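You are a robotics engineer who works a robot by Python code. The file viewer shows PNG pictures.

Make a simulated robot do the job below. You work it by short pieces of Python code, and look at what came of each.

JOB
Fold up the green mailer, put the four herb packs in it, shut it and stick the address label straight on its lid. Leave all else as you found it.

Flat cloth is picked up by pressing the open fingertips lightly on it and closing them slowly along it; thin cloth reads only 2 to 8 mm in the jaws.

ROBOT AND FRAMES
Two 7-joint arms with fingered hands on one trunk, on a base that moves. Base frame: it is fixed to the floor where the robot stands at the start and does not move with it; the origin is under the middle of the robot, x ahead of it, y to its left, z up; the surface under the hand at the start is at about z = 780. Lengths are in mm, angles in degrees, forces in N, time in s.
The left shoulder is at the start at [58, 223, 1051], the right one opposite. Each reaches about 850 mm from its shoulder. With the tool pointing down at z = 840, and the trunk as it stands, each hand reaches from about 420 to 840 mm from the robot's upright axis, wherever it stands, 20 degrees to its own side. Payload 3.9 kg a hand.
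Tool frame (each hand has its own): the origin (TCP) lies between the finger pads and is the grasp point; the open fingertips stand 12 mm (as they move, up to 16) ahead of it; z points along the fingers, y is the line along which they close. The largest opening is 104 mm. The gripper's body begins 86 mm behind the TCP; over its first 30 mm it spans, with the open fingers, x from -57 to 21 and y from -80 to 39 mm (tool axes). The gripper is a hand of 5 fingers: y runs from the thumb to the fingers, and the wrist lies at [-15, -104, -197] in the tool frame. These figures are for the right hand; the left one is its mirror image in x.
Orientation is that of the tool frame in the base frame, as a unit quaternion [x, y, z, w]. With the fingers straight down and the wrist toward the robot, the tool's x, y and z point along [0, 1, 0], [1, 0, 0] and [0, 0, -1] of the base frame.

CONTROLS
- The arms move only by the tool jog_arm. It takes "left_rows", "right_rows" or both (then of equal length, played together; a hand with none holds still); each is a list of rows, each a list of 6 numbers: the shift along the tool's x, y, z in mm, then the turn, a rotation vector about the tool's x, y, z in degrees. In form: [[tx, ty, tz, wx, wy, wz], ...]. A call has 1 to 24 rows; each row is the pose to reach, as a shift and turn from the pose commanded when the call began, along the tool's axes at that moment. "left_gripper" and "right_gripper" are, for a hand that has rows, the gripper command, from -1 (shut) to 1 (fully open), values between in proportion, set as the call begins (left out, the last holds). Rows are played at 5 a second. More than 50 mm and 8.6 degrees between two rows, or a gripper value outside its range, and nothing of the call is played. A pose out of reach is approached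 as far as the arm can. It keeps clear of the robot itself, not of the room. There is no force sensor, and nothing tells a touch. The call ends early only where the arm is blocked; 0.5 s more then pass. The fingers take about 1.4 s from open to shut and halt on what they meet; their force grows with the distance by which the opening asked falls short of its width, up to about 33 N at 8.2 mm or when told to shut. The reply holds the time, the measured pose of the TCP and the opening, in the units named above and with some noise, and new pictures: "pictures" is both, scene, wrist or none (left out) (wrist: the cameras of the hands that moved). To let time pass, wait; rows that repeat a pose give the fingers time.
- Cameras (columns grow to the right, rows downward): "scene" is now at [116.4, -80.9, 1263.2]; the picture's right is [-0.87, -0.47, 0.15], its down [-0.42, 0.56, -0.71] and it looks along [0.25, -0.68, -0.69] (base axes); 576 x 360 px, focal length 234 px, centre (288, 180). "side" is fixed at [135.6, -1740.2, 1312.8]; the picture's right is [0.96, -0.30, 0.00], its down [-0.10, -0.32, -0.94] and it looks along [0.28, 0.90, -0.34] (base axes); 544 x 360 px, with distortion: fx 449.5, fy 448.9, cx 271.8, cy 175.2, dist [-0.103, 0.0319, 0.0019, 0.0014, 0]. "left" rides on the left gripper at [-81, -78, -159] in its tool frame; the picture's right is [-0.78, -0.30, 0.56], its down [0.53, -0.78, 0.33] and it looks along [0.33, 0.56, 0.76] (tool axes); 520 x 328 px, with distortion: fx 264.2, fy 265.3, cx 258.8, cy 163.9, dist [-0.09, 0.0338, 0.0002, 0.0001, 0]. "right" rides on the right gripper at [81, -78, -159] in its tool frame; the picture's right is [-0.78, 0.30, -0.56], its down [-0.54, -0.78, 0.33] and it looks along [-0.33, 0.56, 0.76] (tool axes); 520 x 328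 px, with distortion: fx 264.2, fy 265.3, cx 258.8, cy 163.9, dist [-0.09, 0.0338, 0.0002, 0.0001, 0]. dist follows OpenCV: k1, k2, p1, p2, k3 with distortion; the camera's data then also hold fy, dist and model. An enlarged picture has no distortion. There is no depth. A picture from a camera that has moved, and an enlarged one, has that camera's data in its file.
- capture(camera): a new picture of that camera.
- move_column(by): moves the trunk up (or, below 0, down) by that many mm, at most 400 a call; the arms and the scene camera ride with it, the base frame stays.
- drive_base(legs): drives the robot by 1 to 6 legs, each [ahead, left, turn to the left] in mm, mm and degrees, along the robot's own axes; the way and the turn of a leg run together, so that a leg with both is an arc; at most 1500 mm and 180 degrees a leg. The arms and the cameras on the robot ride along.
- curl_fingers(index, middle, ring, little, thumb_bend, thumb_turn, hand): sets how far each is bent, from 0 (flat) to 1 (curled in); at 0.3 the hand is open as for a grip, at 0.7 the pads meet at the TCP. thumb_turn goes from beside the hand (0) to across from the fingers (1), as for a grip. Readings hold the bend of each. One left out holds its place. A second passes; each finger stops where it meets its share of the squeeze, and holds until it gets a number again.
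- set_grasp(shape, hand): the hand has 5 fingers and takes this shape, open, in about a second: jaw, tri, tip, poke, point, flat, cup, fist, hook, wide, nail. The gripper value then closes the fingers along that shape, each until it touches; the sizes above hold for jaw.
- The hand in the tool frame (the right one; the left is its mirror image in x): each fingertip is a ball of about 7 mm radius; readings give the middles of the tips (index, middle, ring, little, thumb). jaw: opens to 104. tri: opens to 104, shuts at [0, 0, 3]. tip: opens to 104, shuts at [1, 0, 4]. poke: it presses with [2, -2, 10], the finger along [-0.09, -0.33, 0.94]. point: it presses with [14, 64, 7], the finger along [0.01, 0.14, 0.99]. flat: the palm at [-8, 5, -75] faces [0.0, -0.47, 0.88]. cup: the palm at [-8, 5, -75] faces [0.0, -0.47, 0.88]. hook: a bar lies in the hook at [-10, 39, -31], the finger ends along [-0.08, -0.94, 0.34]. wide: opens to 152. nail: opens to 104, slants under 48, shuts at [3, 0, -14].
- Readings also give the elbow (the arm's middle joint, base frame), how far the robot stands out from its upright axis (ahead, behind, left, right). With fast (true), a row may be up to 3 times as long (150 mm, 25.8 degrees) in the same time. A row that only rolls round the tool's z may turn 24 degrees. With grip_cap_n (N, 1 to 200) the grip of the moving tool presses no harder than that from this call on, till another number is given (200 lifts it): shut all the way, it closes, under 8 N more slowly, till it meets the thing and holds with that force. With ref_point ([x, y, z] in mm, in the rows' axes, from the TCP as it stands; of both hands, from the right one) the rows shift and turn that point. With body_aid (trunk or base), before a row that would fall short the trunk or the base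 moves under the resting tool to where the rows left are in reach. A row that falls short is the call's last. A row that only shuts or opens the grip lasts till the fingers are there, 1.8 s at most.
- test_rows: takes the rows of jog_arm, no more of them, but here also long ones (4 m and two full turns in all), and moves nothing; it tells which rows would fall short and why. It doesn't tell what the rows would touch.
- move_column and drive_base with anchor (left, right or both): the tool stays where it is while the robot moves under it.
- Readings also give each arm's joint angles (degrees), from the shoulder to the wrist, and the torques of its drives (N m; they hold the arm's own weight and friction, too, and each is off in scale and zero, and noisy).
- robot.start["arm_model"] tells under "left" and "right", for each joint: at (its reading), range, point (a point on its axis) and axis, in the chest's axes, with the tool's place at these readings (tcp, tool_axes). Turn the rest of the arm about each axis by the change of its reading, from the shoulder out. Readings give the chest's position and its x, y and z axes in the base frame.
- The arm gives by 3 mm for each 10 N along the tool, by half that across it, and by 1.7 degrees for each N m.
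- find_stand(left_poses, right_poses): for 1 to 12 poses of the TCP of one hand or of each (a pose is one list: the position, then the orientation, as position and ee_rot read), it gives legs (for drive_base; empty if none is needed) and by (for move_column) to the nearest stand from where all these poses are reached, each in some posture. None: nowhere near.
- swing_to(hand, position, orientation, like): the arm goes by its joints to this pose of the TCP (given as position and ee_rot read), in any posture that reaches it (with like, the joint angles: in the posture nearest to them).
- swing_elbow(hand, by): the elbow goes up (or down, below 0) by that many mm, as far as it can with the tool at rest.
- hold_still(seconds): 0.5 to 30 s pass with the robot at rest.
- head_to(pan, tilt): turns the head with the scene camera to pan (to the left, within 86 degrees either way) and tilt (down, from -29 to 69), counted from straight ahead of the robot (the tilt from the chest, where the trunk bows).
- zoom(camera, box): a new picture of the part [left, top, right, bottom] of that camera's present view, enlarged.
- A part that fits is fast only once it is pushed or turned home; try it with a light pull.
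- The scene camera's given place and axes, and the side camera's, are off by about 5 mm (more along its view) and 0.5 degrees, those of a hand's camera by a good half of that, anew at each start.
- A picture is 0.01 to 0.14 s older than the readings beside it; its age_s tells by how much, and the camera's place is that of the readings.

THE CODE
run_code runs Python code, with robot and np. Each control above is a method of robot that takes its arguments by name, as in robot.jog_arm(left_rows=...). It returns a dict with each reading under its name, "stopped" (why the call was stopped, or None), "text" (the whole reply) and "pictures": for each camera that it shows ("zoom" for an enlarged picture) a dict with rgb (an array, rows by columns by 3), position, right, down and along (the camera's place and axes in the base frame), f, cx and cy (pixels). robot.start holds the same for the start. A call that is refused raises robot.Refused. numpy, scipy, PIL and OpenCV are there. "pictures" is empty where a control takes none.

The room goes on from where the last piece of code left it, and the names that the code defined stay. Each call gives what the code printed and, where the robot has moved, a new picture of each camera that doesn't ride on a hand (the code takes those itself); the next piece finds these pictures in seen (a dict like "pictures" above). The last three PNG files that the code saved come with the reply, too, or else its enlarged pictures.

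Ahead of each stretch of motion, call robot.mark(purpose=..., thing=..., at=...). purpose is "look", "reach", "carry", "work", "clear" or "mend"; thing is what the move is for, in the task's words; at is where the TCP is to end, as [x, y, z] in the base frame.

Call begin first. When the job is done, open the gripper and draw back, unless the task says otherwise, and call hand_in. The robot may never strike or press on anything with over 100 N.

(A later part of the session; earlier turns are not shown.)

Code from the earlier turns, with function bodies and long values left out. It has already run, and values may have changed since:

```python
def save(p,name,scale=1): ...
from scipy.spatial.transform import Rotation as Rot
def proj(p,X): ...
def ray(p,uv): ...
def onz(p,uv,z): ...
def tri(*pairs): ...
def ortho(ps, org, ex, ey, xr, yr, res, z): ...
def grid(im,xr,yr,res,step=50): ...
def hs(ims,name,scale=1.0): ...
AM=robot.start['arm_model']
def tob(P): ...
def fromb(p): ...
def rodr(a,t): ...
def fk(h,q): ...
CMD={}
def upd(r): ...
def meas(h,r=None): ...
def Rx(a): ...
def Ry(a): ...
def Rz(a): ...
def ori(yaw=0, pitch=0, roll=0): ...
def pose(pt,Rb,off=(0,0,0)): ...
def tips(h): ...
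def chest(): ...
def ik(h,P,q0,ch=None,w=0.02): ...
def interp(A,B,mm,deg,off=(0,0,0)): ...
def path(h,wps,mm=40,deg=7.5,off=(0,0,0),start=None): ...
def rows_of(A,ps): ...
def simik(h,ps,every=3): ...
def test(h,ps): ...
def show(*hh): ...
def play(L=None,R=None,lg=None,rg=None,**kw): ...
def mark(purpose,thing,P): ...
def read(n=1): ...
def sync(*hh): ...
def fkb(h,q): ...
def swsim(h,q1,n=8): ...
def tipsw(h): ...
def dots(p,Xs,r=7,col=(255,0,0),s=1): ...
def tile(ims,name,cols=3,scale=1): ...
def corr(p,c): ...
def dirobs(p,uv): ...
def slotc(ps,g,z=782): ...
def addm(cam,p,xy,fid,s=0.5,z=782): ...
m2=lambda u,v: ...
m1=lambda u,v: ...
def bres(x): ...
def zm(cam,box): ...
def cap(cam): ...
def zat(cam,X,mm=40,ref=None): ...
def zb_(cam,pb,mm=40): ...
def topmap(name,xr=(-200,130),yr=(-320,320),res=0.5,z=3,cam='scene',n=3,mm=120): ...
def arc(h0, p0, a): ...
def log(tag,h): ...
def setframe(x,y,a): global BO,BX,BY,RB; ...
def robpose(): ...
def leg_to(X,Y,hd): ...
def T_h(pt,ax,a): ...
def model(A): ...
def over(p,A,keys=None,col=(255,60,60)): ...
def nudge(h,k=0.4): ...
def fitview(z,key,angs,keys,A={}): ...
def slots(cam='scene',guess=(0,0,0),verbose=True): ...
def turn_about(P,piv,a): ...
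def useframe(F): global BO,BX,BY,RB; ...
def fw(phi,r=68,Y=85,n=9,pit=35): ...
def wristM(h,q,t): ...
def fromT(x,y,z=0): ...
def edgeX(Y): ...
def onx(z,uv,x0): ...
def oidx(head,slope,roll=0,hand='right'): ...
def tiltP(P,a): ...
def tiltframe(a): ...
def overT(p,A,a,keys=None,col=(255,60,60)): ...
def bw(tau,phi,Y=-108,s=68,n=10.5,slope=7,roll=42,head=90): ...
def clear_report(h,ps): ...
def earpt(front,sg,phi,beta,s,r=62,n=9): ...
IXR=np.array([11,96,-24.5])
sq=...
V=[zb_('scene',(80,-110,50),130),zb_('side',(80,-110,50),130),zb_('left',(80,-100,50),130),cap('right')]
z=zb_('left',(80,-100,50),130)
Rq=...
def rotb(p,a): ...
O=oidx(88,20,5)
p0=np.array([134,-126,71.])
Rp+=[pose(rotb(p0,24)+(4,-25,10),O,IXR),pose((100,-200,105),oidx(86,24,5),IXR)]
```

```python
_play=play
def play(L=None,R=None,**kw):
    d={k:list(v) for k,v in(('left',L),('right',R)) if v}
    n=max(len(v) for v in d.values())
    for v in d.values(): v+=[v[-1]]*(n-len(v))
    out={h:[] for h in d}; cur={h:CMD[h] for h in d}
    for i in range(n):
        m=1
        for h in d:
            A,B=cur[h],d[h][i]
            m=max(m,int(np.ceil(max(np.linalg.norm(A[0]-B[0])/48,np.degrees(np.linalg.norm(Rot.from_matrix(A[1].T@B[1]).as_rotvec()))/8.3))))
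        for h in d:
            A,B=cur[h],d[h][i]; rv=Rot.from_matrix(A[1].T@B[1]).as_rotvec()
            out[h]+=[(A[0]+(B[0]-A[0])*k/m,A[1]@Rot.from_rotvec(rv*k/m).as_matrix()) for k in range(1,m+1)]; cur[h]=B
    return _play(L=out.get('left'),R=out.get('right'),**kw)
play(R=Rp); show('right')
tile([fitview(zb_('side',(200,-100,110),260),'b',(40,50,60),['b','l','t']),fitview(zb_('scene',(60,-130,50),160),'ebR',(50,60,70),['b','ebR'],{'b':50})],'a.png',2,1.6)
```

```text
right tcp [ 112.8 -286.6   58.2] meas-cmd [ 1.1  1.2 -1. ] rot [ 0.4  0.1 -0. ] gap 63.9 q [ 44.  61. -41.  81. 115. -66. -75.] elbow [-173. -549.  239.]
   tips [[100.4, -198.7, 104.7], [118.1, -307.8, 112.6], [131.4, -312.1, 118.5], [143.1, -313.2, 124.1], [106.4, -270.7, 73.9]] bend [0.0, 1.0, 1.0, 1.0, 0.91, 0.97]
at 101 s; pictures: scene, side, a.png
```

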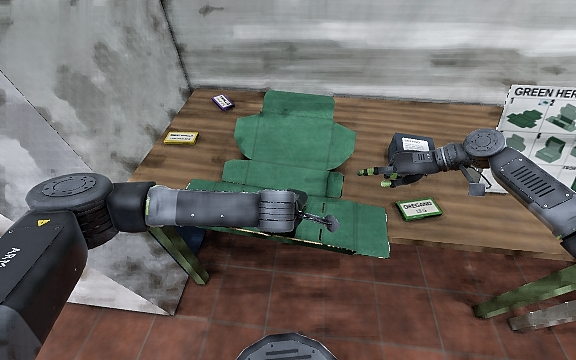

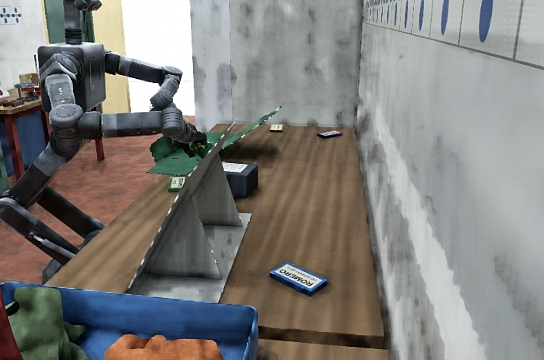

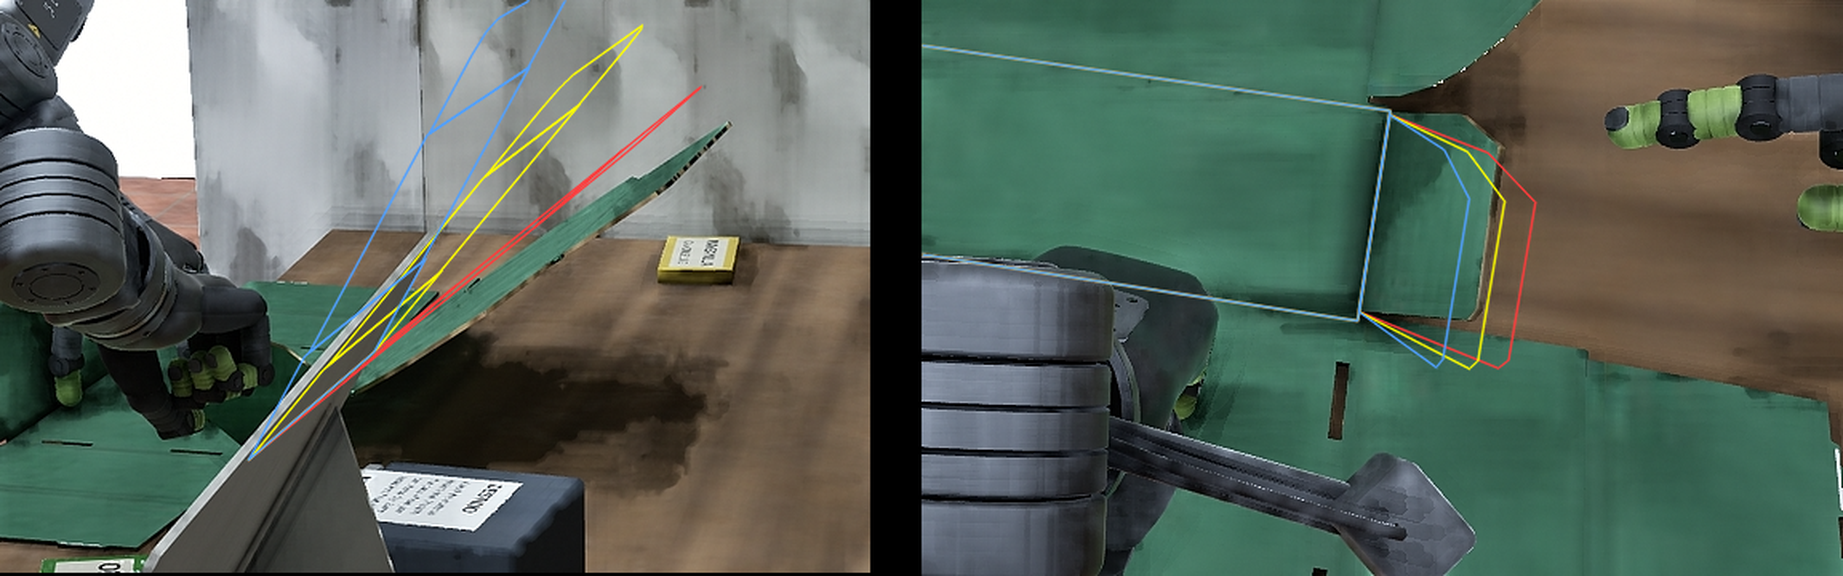

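```python
import inspect
a=cap('scene');b=cap('side');c=cap('left');d=cap('right')
A0=dict(f=72,b=34,l=-34,ebR=63)
tile([a,b,c,d],'v.png',2,1.4)
z=zb_('scene',(0,-50,30),330); z2=zb_('side',(0,-50,30),330)
tile([z,z2],'w.png',2,1)
show()
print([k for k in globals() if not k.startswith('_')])
```

```text
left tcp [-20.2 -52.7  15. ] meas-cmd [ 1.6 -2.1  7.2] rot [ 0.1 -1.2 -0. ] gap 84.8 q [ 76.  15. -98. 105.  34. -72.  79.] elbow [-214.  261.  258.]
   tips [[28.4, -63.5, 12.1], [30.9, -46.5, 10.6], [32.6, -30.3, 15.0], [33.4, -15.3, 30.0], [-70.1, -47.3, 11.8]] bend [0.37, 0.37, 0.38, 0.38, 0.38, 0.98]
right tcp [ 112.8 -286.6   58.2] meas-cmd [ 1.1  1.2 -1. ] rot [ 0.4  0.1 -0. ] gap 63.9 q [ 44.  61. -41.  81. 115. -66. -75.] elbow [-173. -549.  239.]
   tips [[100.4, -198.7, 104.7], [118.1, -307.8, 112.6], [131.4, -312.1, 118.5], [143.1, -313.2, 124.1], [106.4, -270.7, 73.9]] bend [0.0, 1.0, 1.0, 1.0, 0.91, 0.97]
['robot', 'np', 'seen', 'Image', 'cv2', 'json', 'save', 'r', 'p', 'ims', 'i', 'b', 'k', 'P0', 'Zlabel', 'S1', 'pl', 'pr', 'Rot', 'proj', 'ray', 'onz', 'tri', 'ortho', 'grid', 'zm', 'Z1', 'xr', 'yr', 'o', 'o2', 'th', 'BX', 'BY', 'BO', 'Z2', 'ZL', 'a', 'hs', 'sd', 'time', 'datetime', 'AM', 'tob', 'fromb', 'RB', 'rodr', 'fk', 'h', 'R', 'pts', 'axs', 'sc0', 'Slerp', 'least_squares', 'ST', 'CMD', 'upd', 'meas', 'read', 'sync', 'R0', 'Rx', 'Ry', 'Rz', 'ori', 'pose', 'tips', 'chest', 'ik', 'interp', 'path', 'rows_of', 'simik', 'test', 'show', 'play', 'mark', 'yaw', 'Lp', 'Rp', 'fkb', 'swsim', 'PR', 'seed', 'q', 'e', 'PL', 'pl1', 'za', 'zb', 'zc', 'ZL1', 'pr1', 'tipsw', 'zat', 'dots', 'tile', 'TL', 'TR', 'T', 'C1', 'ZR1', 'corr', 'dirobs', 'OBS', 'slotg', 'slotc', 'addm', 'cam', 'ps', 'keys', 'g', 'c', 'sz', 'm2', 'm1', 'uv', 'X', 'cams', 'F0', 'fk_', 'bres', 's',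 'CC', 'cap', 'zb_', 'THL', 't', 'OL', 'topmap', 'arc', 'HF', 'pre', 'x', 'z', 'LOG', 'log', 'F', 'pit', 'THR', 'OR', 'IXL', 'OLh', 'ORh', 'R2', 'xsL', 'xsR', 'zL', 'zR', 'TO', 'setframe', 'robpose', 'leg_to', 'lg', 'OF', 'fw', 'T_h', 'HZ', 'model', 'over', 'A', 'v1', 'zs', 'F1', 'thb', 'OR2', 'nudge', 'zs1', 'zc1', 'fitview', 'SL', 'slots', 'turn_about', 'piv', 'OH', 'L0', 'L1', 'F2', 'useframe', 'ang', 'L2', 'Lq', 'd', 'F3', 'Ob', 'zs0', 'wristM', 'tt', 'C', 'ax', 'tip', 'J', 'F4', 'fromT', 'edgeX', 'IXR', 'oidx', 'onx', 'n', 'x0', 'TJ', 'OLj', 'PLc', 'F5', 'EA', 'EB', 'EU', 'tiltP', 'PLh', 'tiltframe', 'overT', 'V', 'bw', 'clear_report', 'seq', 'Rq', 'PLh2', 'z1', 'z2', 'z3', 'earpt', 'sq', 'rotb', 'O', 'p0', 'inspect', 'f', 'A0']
at 101 s; pictures: v.png, w.png
```

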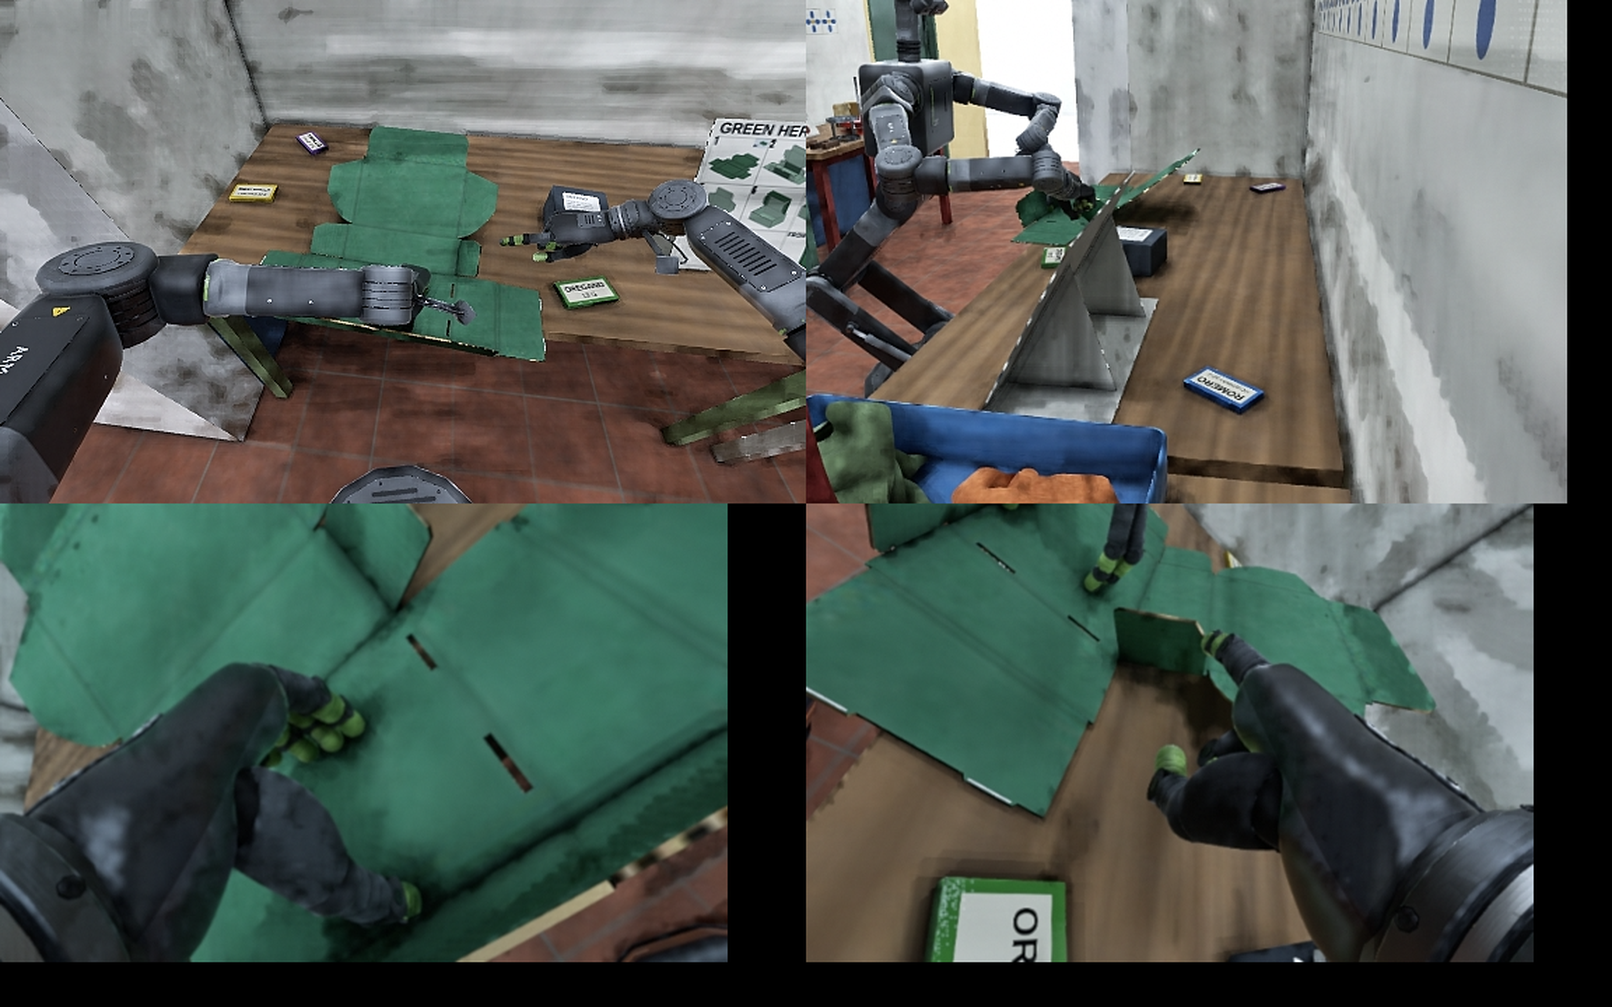

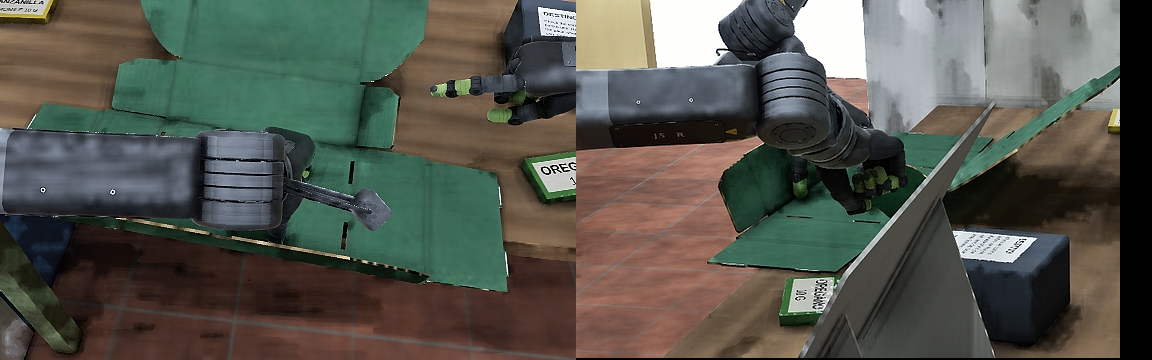

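```python
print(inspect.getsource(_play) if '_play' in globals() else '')
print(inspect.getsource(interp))
print(AM['left']['range'],AM['right']['range'])
O=oidx(72,34,5)
wp=[pose((10,-228,100),oidx(80,29,5),IXR),pose((-105,-228,68),O,IXR),pose((-122,-205,48),O,IXR)]
ps=path('right',wp,mm=42,off=IXR)
arcp=[pose(earpt(1,-1,72,b,42),oidx(72+10*max(b,0)/128,34-6*max(b,0)/128,5),IXR) for b in [-8,3,15,28,41,54,67,80,92,103,113,121,127]]
for b in [-8,3,41,92,127]: print(b,earpt(1,-1,72,b,42).round())
simik('right',ps+arcp,3); test('right',ps+arcp)
clear_report('right',[arcp[0],arcp[-1]])
z=zb_('scene',(-100,-160,40),110); z2=zb_('side',(-100,-160,40),110)
tile([fitview(z,'f',[66,72,78],['f','efR']),fitview(z2,'f',[66,72,78],['f','efR'])],'w.png',2,1.3)
```

```text
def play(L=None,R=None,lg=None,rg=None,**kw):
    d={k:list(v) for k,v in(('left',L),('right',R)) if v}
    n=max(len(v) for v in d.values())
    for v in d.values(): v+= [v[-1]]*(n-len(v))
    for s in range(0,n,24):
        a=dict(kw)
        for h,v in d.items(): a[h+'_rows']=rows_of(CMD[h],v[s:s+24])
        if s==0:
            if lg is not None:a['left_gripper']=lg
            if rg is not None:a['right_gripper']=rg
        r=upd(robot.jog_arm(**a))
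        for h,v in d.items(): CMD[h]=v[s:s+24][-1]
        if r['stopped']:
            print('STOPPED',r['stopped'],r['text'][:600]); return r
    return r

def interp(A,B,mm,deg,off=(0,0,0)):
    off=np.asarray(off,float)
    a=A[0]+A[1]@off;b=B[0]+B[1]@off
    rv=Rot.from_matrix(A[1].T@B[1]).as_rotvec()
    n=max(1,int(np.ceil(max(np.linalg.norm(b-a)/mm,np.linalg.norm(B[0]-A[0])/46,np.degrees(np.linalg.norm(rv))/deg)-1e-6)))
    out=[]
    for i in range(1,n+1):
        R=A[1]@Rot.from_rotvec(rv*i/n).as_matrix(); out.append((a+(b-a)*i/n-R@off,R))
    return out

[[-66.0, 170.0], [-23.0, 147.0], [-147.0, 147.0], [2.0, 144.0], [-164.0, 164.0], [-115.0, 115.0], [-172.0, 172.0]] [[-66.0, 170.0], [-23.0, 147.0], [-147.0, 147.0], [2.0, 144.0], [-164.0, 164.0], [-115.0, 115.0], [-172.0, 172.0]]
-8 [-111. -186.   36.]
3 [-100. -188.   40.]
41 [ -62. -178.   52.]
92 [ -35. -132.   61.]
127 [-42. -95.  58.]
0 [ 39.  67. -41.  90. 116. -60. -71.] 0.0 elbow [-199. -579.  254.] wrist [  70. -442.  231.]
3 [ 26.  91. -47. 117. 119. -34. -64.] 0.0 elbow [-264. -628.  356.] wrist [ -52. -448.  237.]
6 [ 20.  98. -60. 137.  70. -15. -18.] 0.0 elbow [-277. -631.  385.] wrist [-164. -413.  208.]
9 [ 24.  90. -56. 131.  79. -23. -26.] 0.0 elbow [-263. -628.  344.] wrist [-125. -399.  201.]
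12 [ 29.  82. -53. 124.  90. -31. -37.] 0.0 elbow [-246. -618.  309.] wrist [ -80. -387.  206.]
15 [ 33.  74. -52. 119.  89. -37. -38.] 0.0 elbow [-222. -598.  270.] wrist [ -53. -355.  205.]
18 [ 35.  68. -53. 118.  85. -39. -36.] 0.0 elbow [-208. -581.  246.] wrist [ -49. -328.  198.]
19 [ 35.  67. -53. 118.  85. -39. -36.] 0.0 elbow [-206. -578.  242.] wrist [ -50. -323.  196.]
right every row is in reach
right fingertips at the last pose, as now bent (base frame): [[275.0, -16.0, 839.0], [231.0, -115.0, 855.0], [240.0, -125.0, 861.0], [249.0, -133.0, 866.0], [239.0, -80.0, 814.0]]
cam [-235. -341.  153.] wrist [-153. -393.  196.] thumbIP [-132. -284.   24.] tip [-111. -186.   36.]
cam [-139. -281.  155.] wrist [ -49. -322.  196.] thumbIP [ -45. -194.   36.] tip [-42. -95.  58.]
at 101 s; pictures: scene, side, w.png
```

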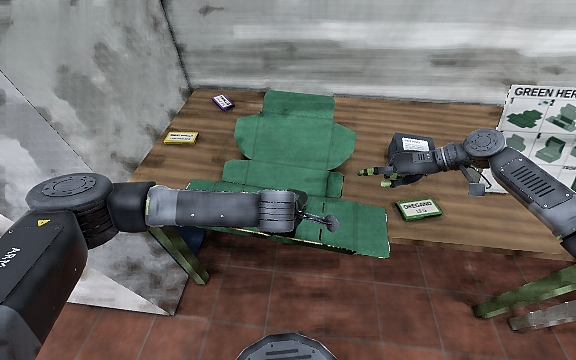

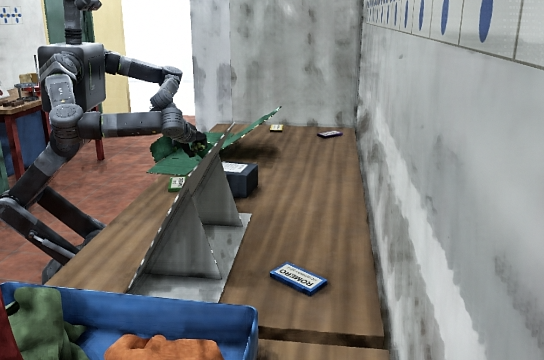

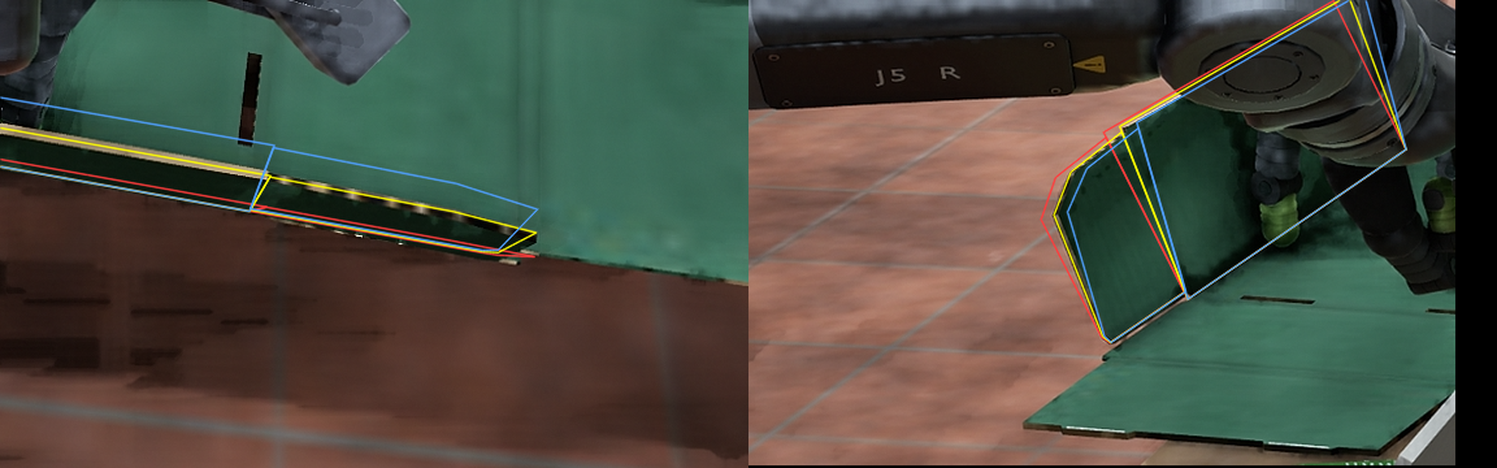

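```python
mark('reach','right front ear of the mailer',arcp[0])
play(R=ps+arcp[:1])
mark('work','right front ear of the mailer',arcp[-1])
play(R=arcp[1:])
show('right')
zc=zb_('scene',(-70,-120,40),120); zl=cap('left')
back=path('right',[pose((-40,-150,62),oidx(76,28,5),IXR),pose((-62,-198,60),oidx(68,26,5),IXR)],mm=32,off=IXR)
mark('clear','right front ear of the mailer',back[-1])
play(R=back)
show()
z=zb_('scene',(-70,-130,40),120); z2=zb_('side',(-70,-130,40),120); l=cap('left')
tile([over(zc,dict(f=72,efR=127),['f','efR']),fitview(z,'efR',[55,63,71],['f','efR'],dict(f=68)),fitview(z2,'f',[60,66,72],['f','efR'],dict(efR=63)),over(l,dict(f=66,efR=63,b=34,ebR=63),['f','efR','ebR'])],'w.png',2,1.3)
```

```text
right tcp [ -35.5 -187.    18.1] meas-cmd [ 1.7 -0.3 -0.7] rot [ 0.2 -0.1 -0.3] gap 72.1 q [ 26.  64. -42. 119.  82. -44. -36.] elbow [-219. -574.  220.]
   tips [[-53.7, -90.8, 66.0], [-31.4, -204.6, 73.9], [-18.4, -209.5, 80.0], [-6.8, -211.1, 85.7], [-40.6, -169.7, 32.7]] bend [0.0, 1.0, 1.0, 1.0, 0.91, 0.97]
left tcp [-19.6 -52.4  14.3] meas-cmd [ 2.2 -1.7  6.5] rot [ 0.1 -1.4  0.2] gap 84.6 q [ 76.  15. -98. 105.  34. -72.  79.] elbow [-213.  263.  260.]
   tips [[29.1, -63.0, 11.5], [31.5, -46.6, 10.9], [33.1, -29.8, 14.4], [33.8, -14.8, 29.5], [-70.0, -46.5, 11.2]] bend [0.37, 0.37, 0.38, 0.38, 0.38, 0.98]
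right tcp [ -78.5 -288.9   16.6] meas-cmd [ 0.1 -2.4 -0.6] rot [ 0.  -0.4 -0.1] gap 63.4 q [  5.  93. -42. 128.  93.  -8. -39.] elbow [-264. -628.  363.]
   tips [[-62.8, -199.8, 58.6], [-79.6, -308.6, 71.8], [-68.3, -316.7, 77.9], [-57.5, -321.1, 83.6], [-79.6, -271.3, 31.7]] bend [0.0, 1.0, 1.0, 1.0, 0.91, 0.97]
at 109 s; pictures: scene, side, w.png
```

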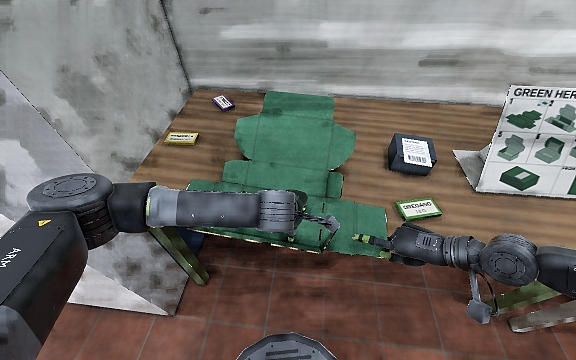

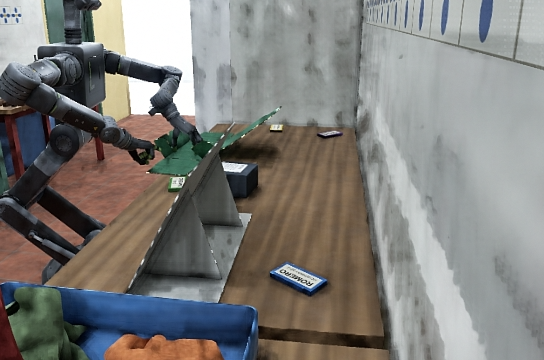

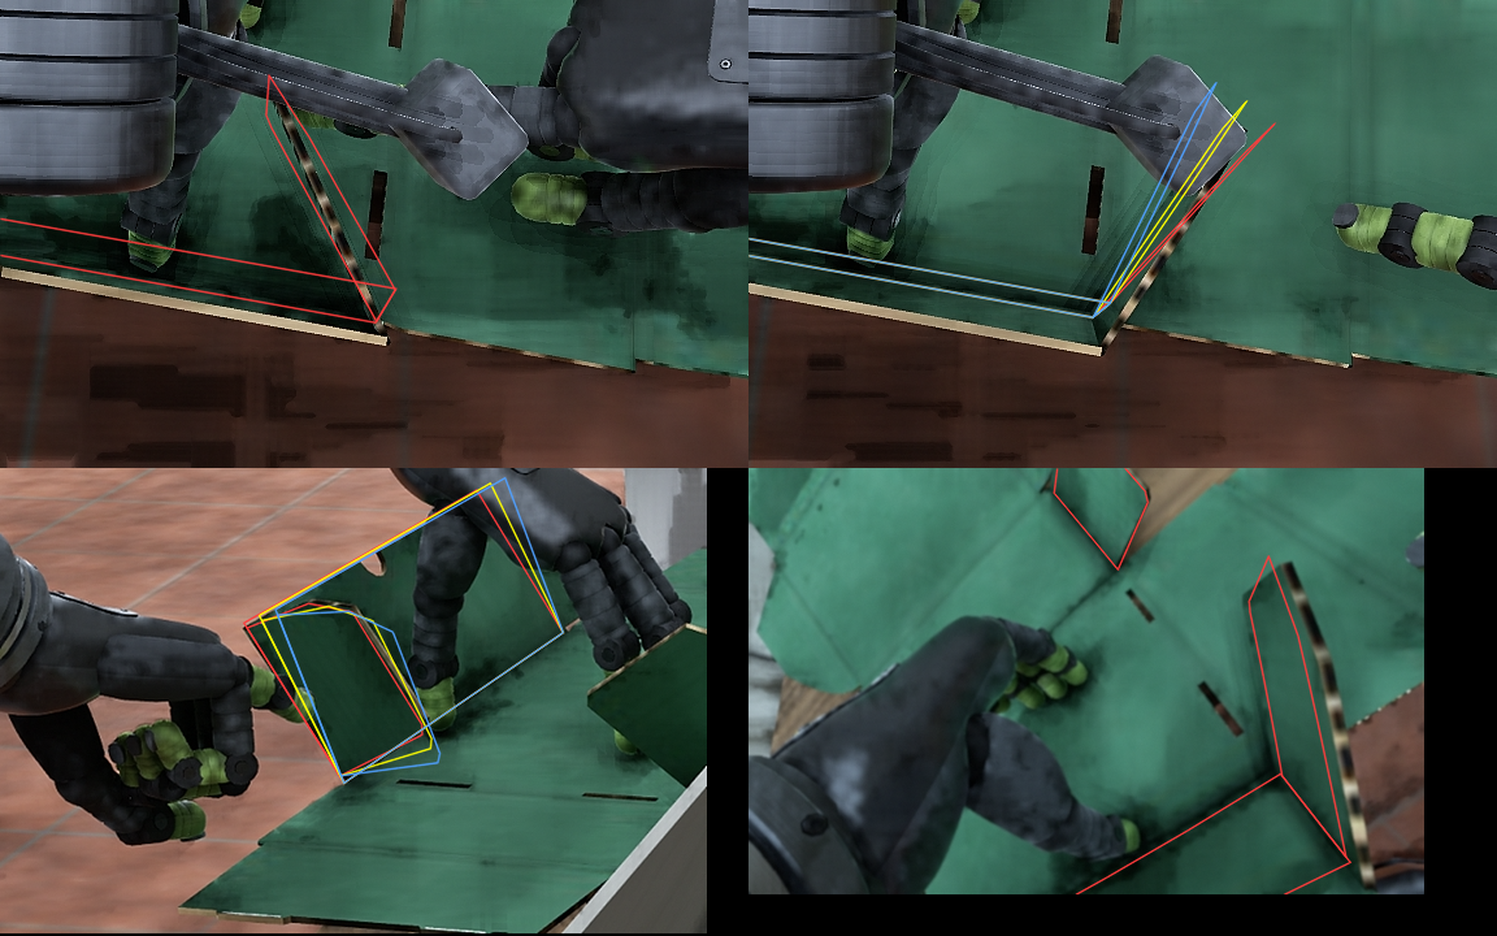

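```python
print([round(edgeX(y),1) for y in(-300,-190,0,190,300)])
def sidept(sg,th,X,d=62,n=8.5):
    a=np.radians(th); return np.array([X,sg*(128+d*np.cos(a)+n*np.sin(a)),1.5+d*np.sin(a)-n*np.cos(a)])
def sideP(th):
    return pose(sidept(-1,th,np.interp(th,[0,95],[-58,-50])),oidx(np.interp(th,[0,40,95],[45,50,75]),np.interp(th,[0,30,95],[5,7,15]),5),IXR)
wp=[pose((-100,-204,38),oidx(56,15,5),IXR),pose((-108,-212,0),oidx(47,7,5),IXR),pose((-92,-208,-15),oidx(45,5,5),IXR),pose((-58,-190,-14),oidx(45,5,5),IXR)]
ps=path('right',wp,mm=36,off=IXR)
arcp=[sideP(t) for t in [3,12,23,34,45,56,67,77,86,94]]
simik('right',ps+arcp,2); test('right',ps+arcp)
def handpts(h,P,pts): 
    return np.array([tob(P[0]+P[1]@(np.array(q,float)*([1,1,1] if h=='right' else [-1,1,1]))) for q in pts]).round()
for P in [ps[0],ps[1],ps[2],ps[-1],arcp[3],arcp[5],arcp[-1]]: print(handpts('right',P,[IXR,(6,-4.5,-18.6),(-50,21,-30),(-50,-5,-40),(81,-78,-159),(-15,-104,-197)]).tolist())
r=cap('right'); tile([over(r,dict(f=62,efR=60,b=34,ebR=63),['f','efR','ebR','sR','iR'])],'w.png',1,2)
```

```text
[np.float64(-14.3), np.float64(-22.3), np.float64(-36.3), np.float64(-50.2), np.float64(-58.3)]
0 [-12.  95. -34. 130. 112.   5. -59.] 0.1 elbow [-259. -626.  371.] wrist [-158. -425.  167.]
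2 [-19.  90. -42. 131. 100.  24. -55.] 0.0 elbow [-270. -629.  340.] wrist [-220. -426.  121.]
4 [-22.  75. -47. 122.  87.  35. -52.] 0.0 elbow [-312. -626.  264.] wrist [-268. -419.   47.]
6 [-17.  68. -46. 116.  88.  31. -52.] 0.0 elbow [-320. -613.  227.] wrist [-243. -402.   23.]
8 [-14.  68. -45. 117.  93.  28. -55.] 0.0 elbow [-314. -612.  226.] wrist [-224. -394.   35.]
10 [-14.  73. -43. 121.  98.  25. -57.] 0.0 elbow [-301. -619.  251.] wrist [-213. -399.   63.]
12 [-10.  78. -43. 125. 105.  20. -61.] 0.0 elbow [-287. -623.  274.] wrist [-193. -398.   95.]
14 [ -6.  79. -37. 124.  94.   3. -48.] 0.0 elbow [-278. -622.  281.] wrist [-150. -398.  123.]
16 [ -4.  73. -28. 121. 103. -15. -59.] 0.0 elbow [-280. -614.  251.] wrist [-110. -388.  141.]
17 [  1.  70. -29. 119. 103. -22. -60.] 0.0 elbow [-273. -607.  239.] wrist [ -93. -381.  146.]
right every row is in reach
right fingertips at the last pose, as now bent (base frame): [[251.0, -43.0, 844.0], [193.0, -137.0, 835.0], [200.0, -149.0, 841.0], [207.0, -159.0, 846.0], [212.0, -98.0, 803.0]]
[[-75.0, -200.0, 53.0], [-106.0, -290.0, 21.0], [-48.0, -293.0, 43.0], [-60.0, -318.0, 46.0], [-228.0, -355.0, 129.0], [-157.0, -425.0, 167.0]]
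[[-87.0, -202.0, 45.0], [-124.0, -288.0, 7.0], [-67.0, -296.0, 31.0], [-80.0, -320.0, 32.0], [-253.0, -349.0, 109.0], [-189.0, -426.0, 144.0]]
[[-100.0, -204.0, 38.0], [-141.0, -285.0, -6.0], [-86.0, -298.0, 19.0], [-101.0, -321.0, 18.0], [-278.0, -343.0, 88.0], [-220.0, -426.0, 121.0]]
[[-58.0, -190.0, -14.0], [-108.0, -255.0, -73.0], [-59.0, -282.0, -45.0], [-77.0, -302.0, -51.0], [-263.0, -296.0, -2.0], [-225.0, -392.0, 24.0]]
[[-55.0, -184.0, 29.0], [-101.0, -254.0, -26.0], [-50.0, -277.0, 1.0], [-67.0, -298.0, -3.0], [-251.0, -305.0, 51.0], [-206.0, -397.0, 78.0]]
[[-53.0, -170.0, 48.0], [-91.0, -248.0, -3.0], [-36.0, -262.0, 23.0], [-50.0, -285.0, 20.0], [-230.0, -315.0, 80.0], [-171.0, -399.0, 110.0]]
[[-50.0, -132.0, 64.0], [-64.0, -222.0, 20.0], [-7.0, -217.0, 45.0], [-13.0, -244.0, 44.0], [-174.0, -320.0, 113.0], [-93.0, -381.0, 146.0]]
at 109 s; pictures: scene, side, w.png
```

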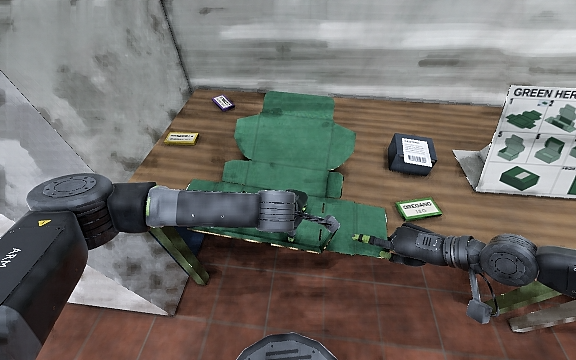

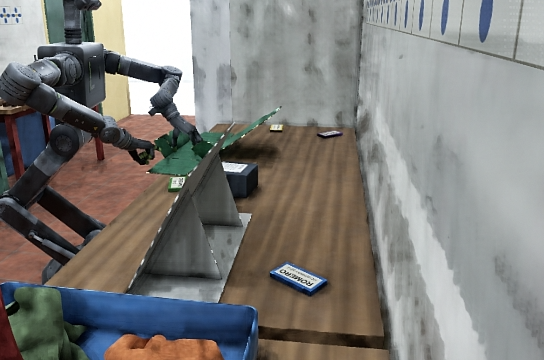

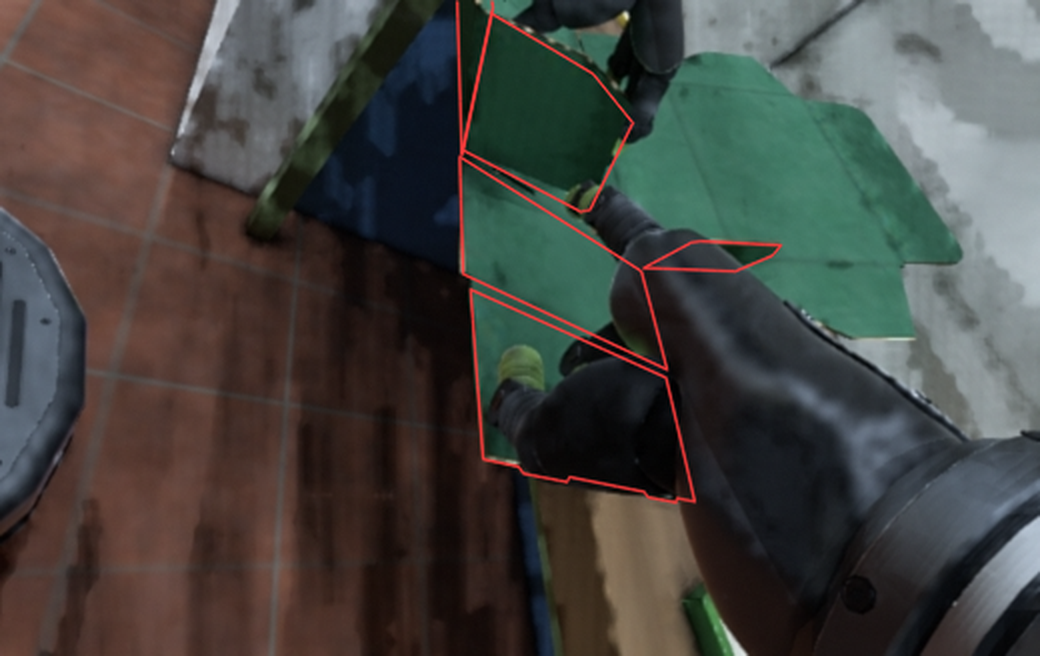

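```python
wp=[pose((-104,-204,38),oidx(56,15,5),IXR),pose((-112,-210,0),oidx(47,7,5),IXR),pose((-94,-206,-19),oidx(45,5,5),IXR),pose((-60,-190,-18),oidx(45,5,5),IXR)]
ps=path('right',wp,mm=36,off=IXR)
mark('reach','right side wall of the mailer',ps[-1])
play(R=ps)
mark('work','right side wall of the mailer',arcp[-1])
play(R=[sideP(t) for t in [1,11,23,34,45,56]])
show()
z=zb_('scene',(-10,-150,50),160); z2=zb_('side',(-10,-150,50),160); l=cap('left'); r=cap('right')
A=dict(f=62,efR=72,b=34,ebR=63,sR=56)
tile([over(p,A,['f','efR','ebR','sR','iR']) for p in (z,z2,l,r)],'w.png',2,1.3)
```

```text
left tcp [-19.2 -52.4  13.8] meas-cmd [ 2.5 -1.7  6. ] rot [ 0.1 -1.4  0.1] gap 84.2 q [ 76.  15. -98. 105.  34. -72.  79.] elbow [-214.  262.  258.]
   tips [[29.4, -63.2, 11.0], [31.0, -46.2, 11.5], [33.5, -29.9, 13.9], [34.3, -15.0, 29.0], [-69.6, -46.5, 10.7]] bend [0.37, 0.38, 0.38, 0.38, 0.38, 0.98]
right tcp [ -77.  -244.   -19.6] meas-cmd [ 1.  -3.1 -2.5] rot [ 0.1 -0.3  0.1] gap 61.7 q [-20.  76. -26. 125. 106.   8. -62.] elbow [-300. -622.  267.]
   tips [[-52.6, -173.5, 43.4], [-89.2, -275.4, 28.4], [-80.3, -286.7, 33.3], [-71.3, -294.3, 38.8], [-77.3, -230.5, -0.7]] bend [0.01, 1.0, 1.0, 1.0, 0.91, 0.97]
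at 113 s; pictures: scene, side, w.png
```

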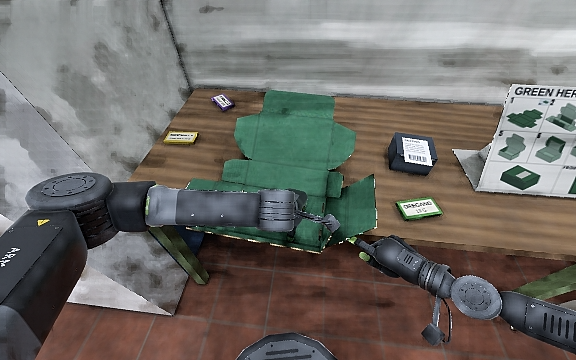

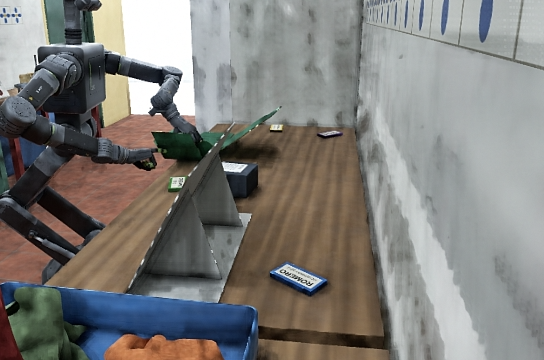

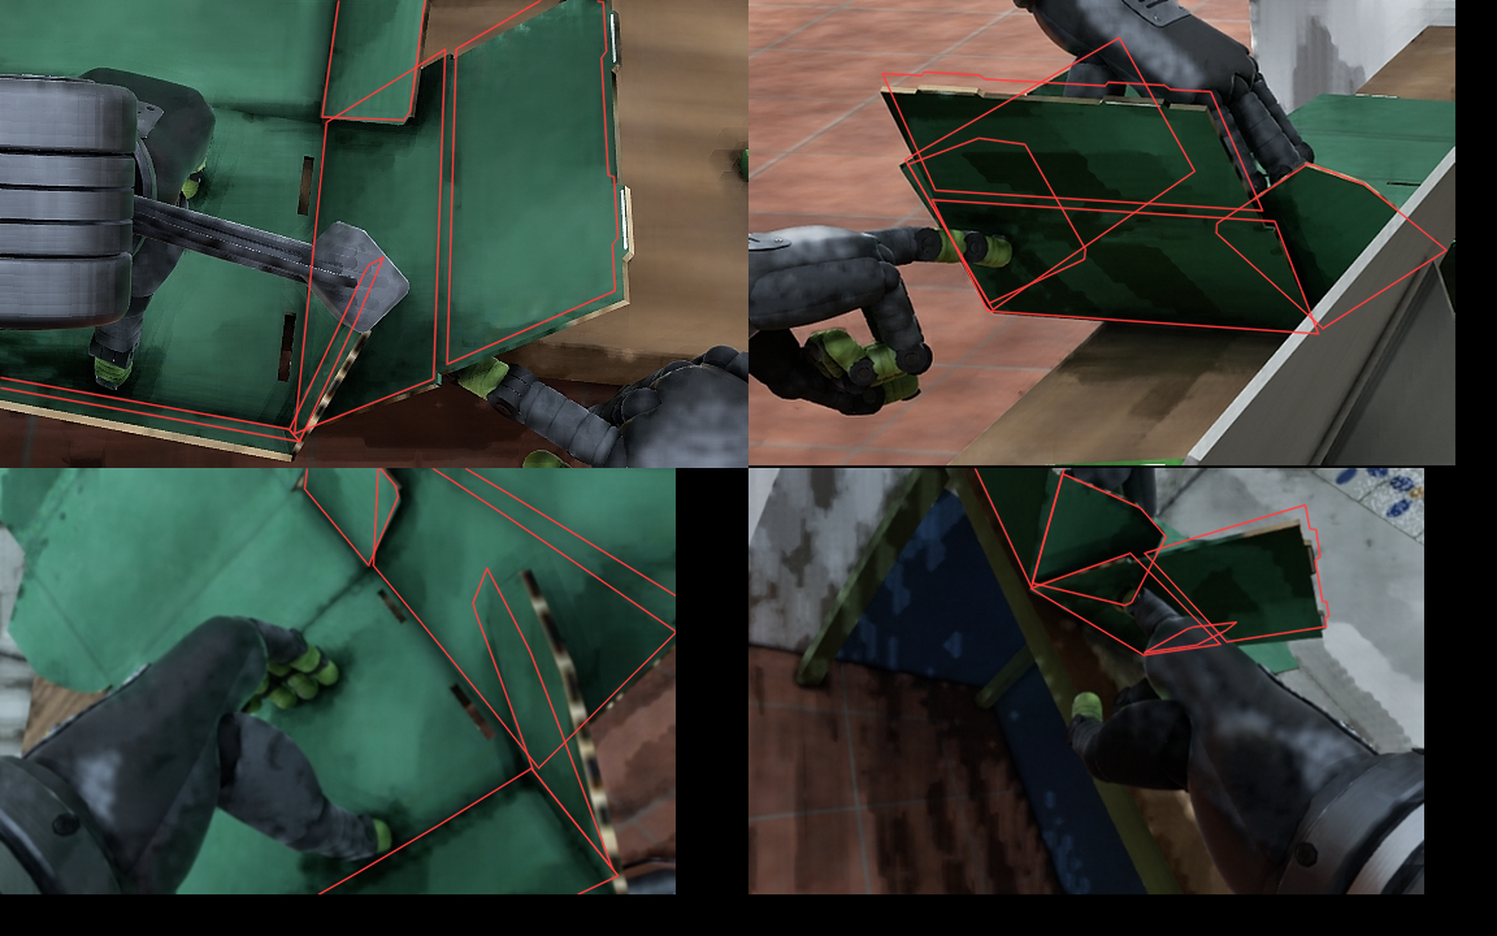

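```python
play(R=[sideP(t) for t in [65,74,82]])
show('right')
z=zb_('scene',(-10,-130,70),160); z2=zb_('side',(-30,-140,100),200); l=cap('left'); r=cap('right')
A=dict(f=58,efR=78,b=34,ebR=80,sR=77)
tile([over(p,A,['f','efR','ebR','sR','iR']) for p in (z,z2,l,r)],'w.png',2,1.3)
```

```text
right tcp [-6.170e+01 -2.218e+02 -2.000e-01] meas-cmd [ 0.2  1.4 -0.9] rot [ 0.5 -0.1  0. ] gap 59.3 q [ -4.  75. -31. 122. 108. -10. -63.] elbow [-277. -618.  258.]
   tips [[-57.5, -144.0, 55.9], [-66.3, -252.7, 49.4], [-55.1, -261.7, 54.5], [-44.6, -267.1, 60.0], [-64.4, -207.8, 18.1]] bend [0.05, 1.0, 1.0, 1.0, 0.91, 0.97]
at 115 s; pictures: scene, side, w.png
```

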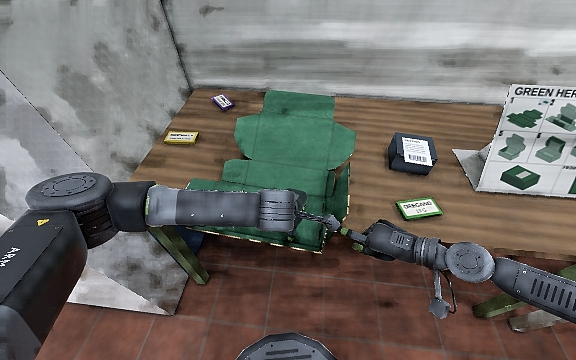

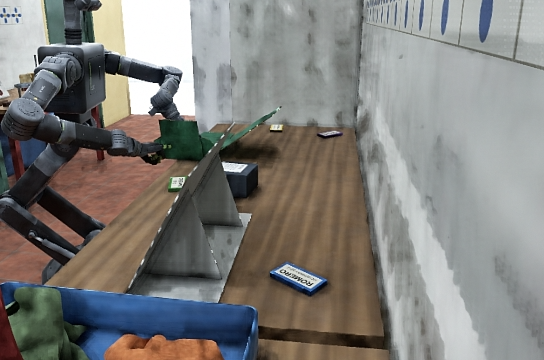

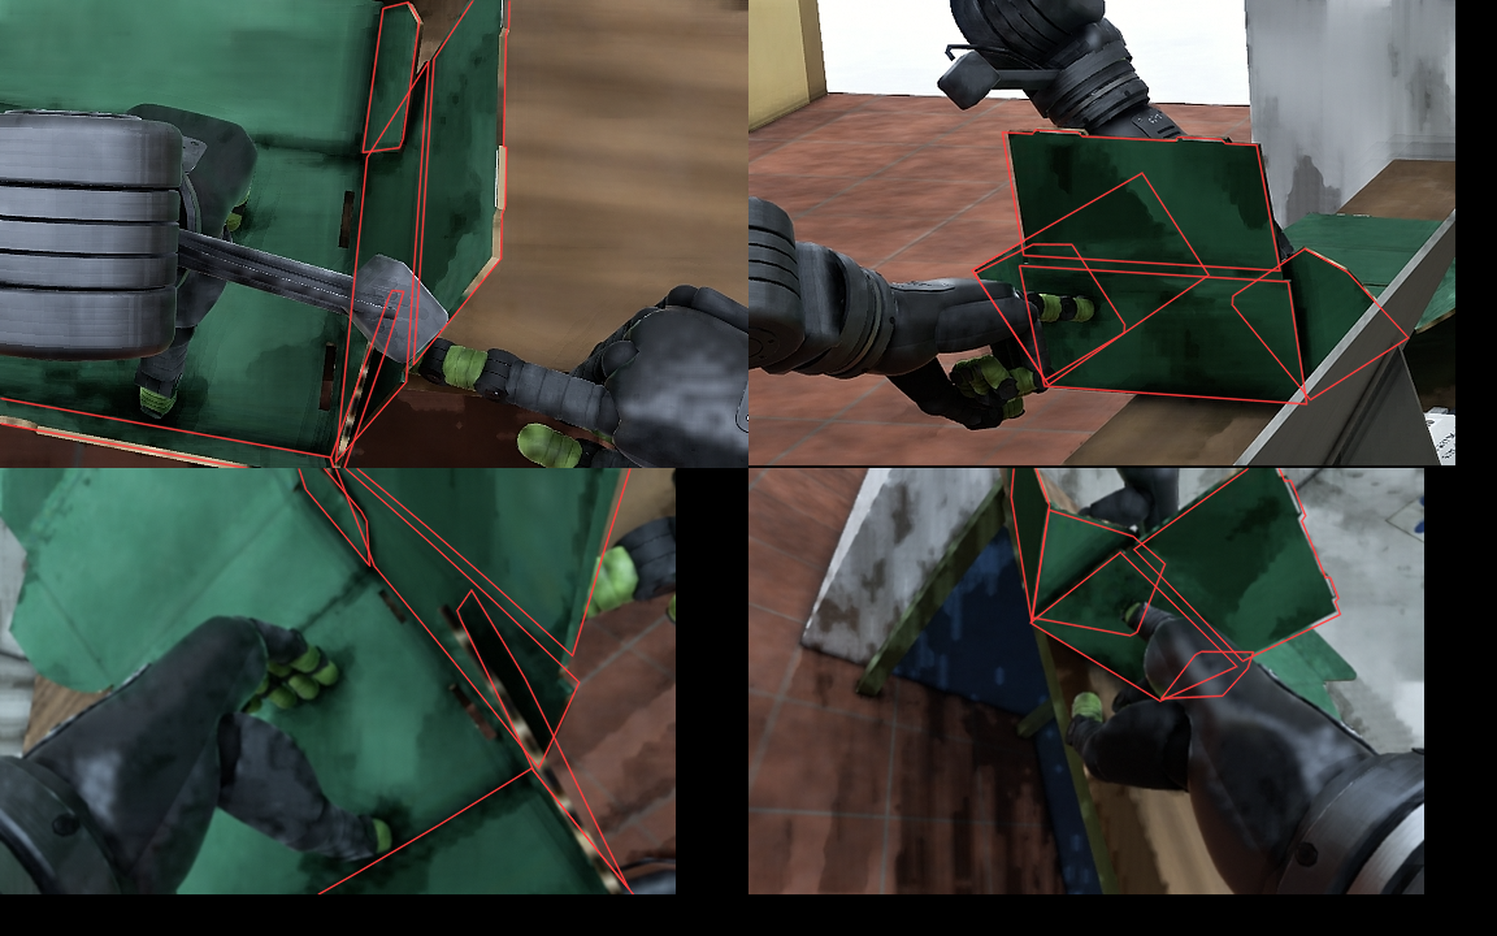

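```python
def sideP(th):
    return pose(sidept(-1,th,np.interp(th,[0,95,110],[-58,-50,-47])),oidx(np.interp(th,[0,40,95,110],[45,50,75,84]),np.interp(th,[0,30,95,110],[5,7,15,20]),5),IXR)
play(R=[sideP(t) for t in [91,99,106]])
show()
z=zb_('scene',(-10,-130,70),160); z2=zb_('side',(-30,-140,100),200); l=cap('left'); r=cap('right')
A=dict(f=56,efR=105,b=34,ebR=100,sR=100)
tile([over(p,A,['f','efR','ebR','sR','iR']) for p in (z,z2,l,r)],'w.png',2,1.3)
```

```text
left tcp [-20.5 -52.3  14.6] meas-cmd [ 1.2 -1.7  6.8] rot [ 0.2 -1.5  0.3] gap 84.9 q [ 77.  15. -98. 105.  34. -72.  79.] elbow [-211.  260.  258.]
   tips [[28.2, -62.9, 11.8], [30.6, -46.8, 10.6], [32.1, -29.6, 14.8], [32.8, -14.7, 29.9], [-71.0, -46.6, 11.5]] bend [0.37, 0.37, 0.38, 0.38, 0.38, 0.98]
right tcp [ -42.2 -203.1    9.7] meas-cmd [-0.  -0.2 -0. ] rot [ 0.5 -0.4  0.6] gap 73.8 q [ 13.  67. -34. 116. 102. -34. -60.] elbow [-249. -595.  223.]
   tips [[-49.0, -116.4, 78.0], [-39.4, -229.6, 61.9], [-26.4, -235.4, 67.5], [-15.0, -237.7, 73.2], [-47.9, -188.4, 26.8]] bend [0.0, 1.0, 1.0, 1.0, 0.91, 0.97]
at 116 s; pictures: scene, side, w.png
```

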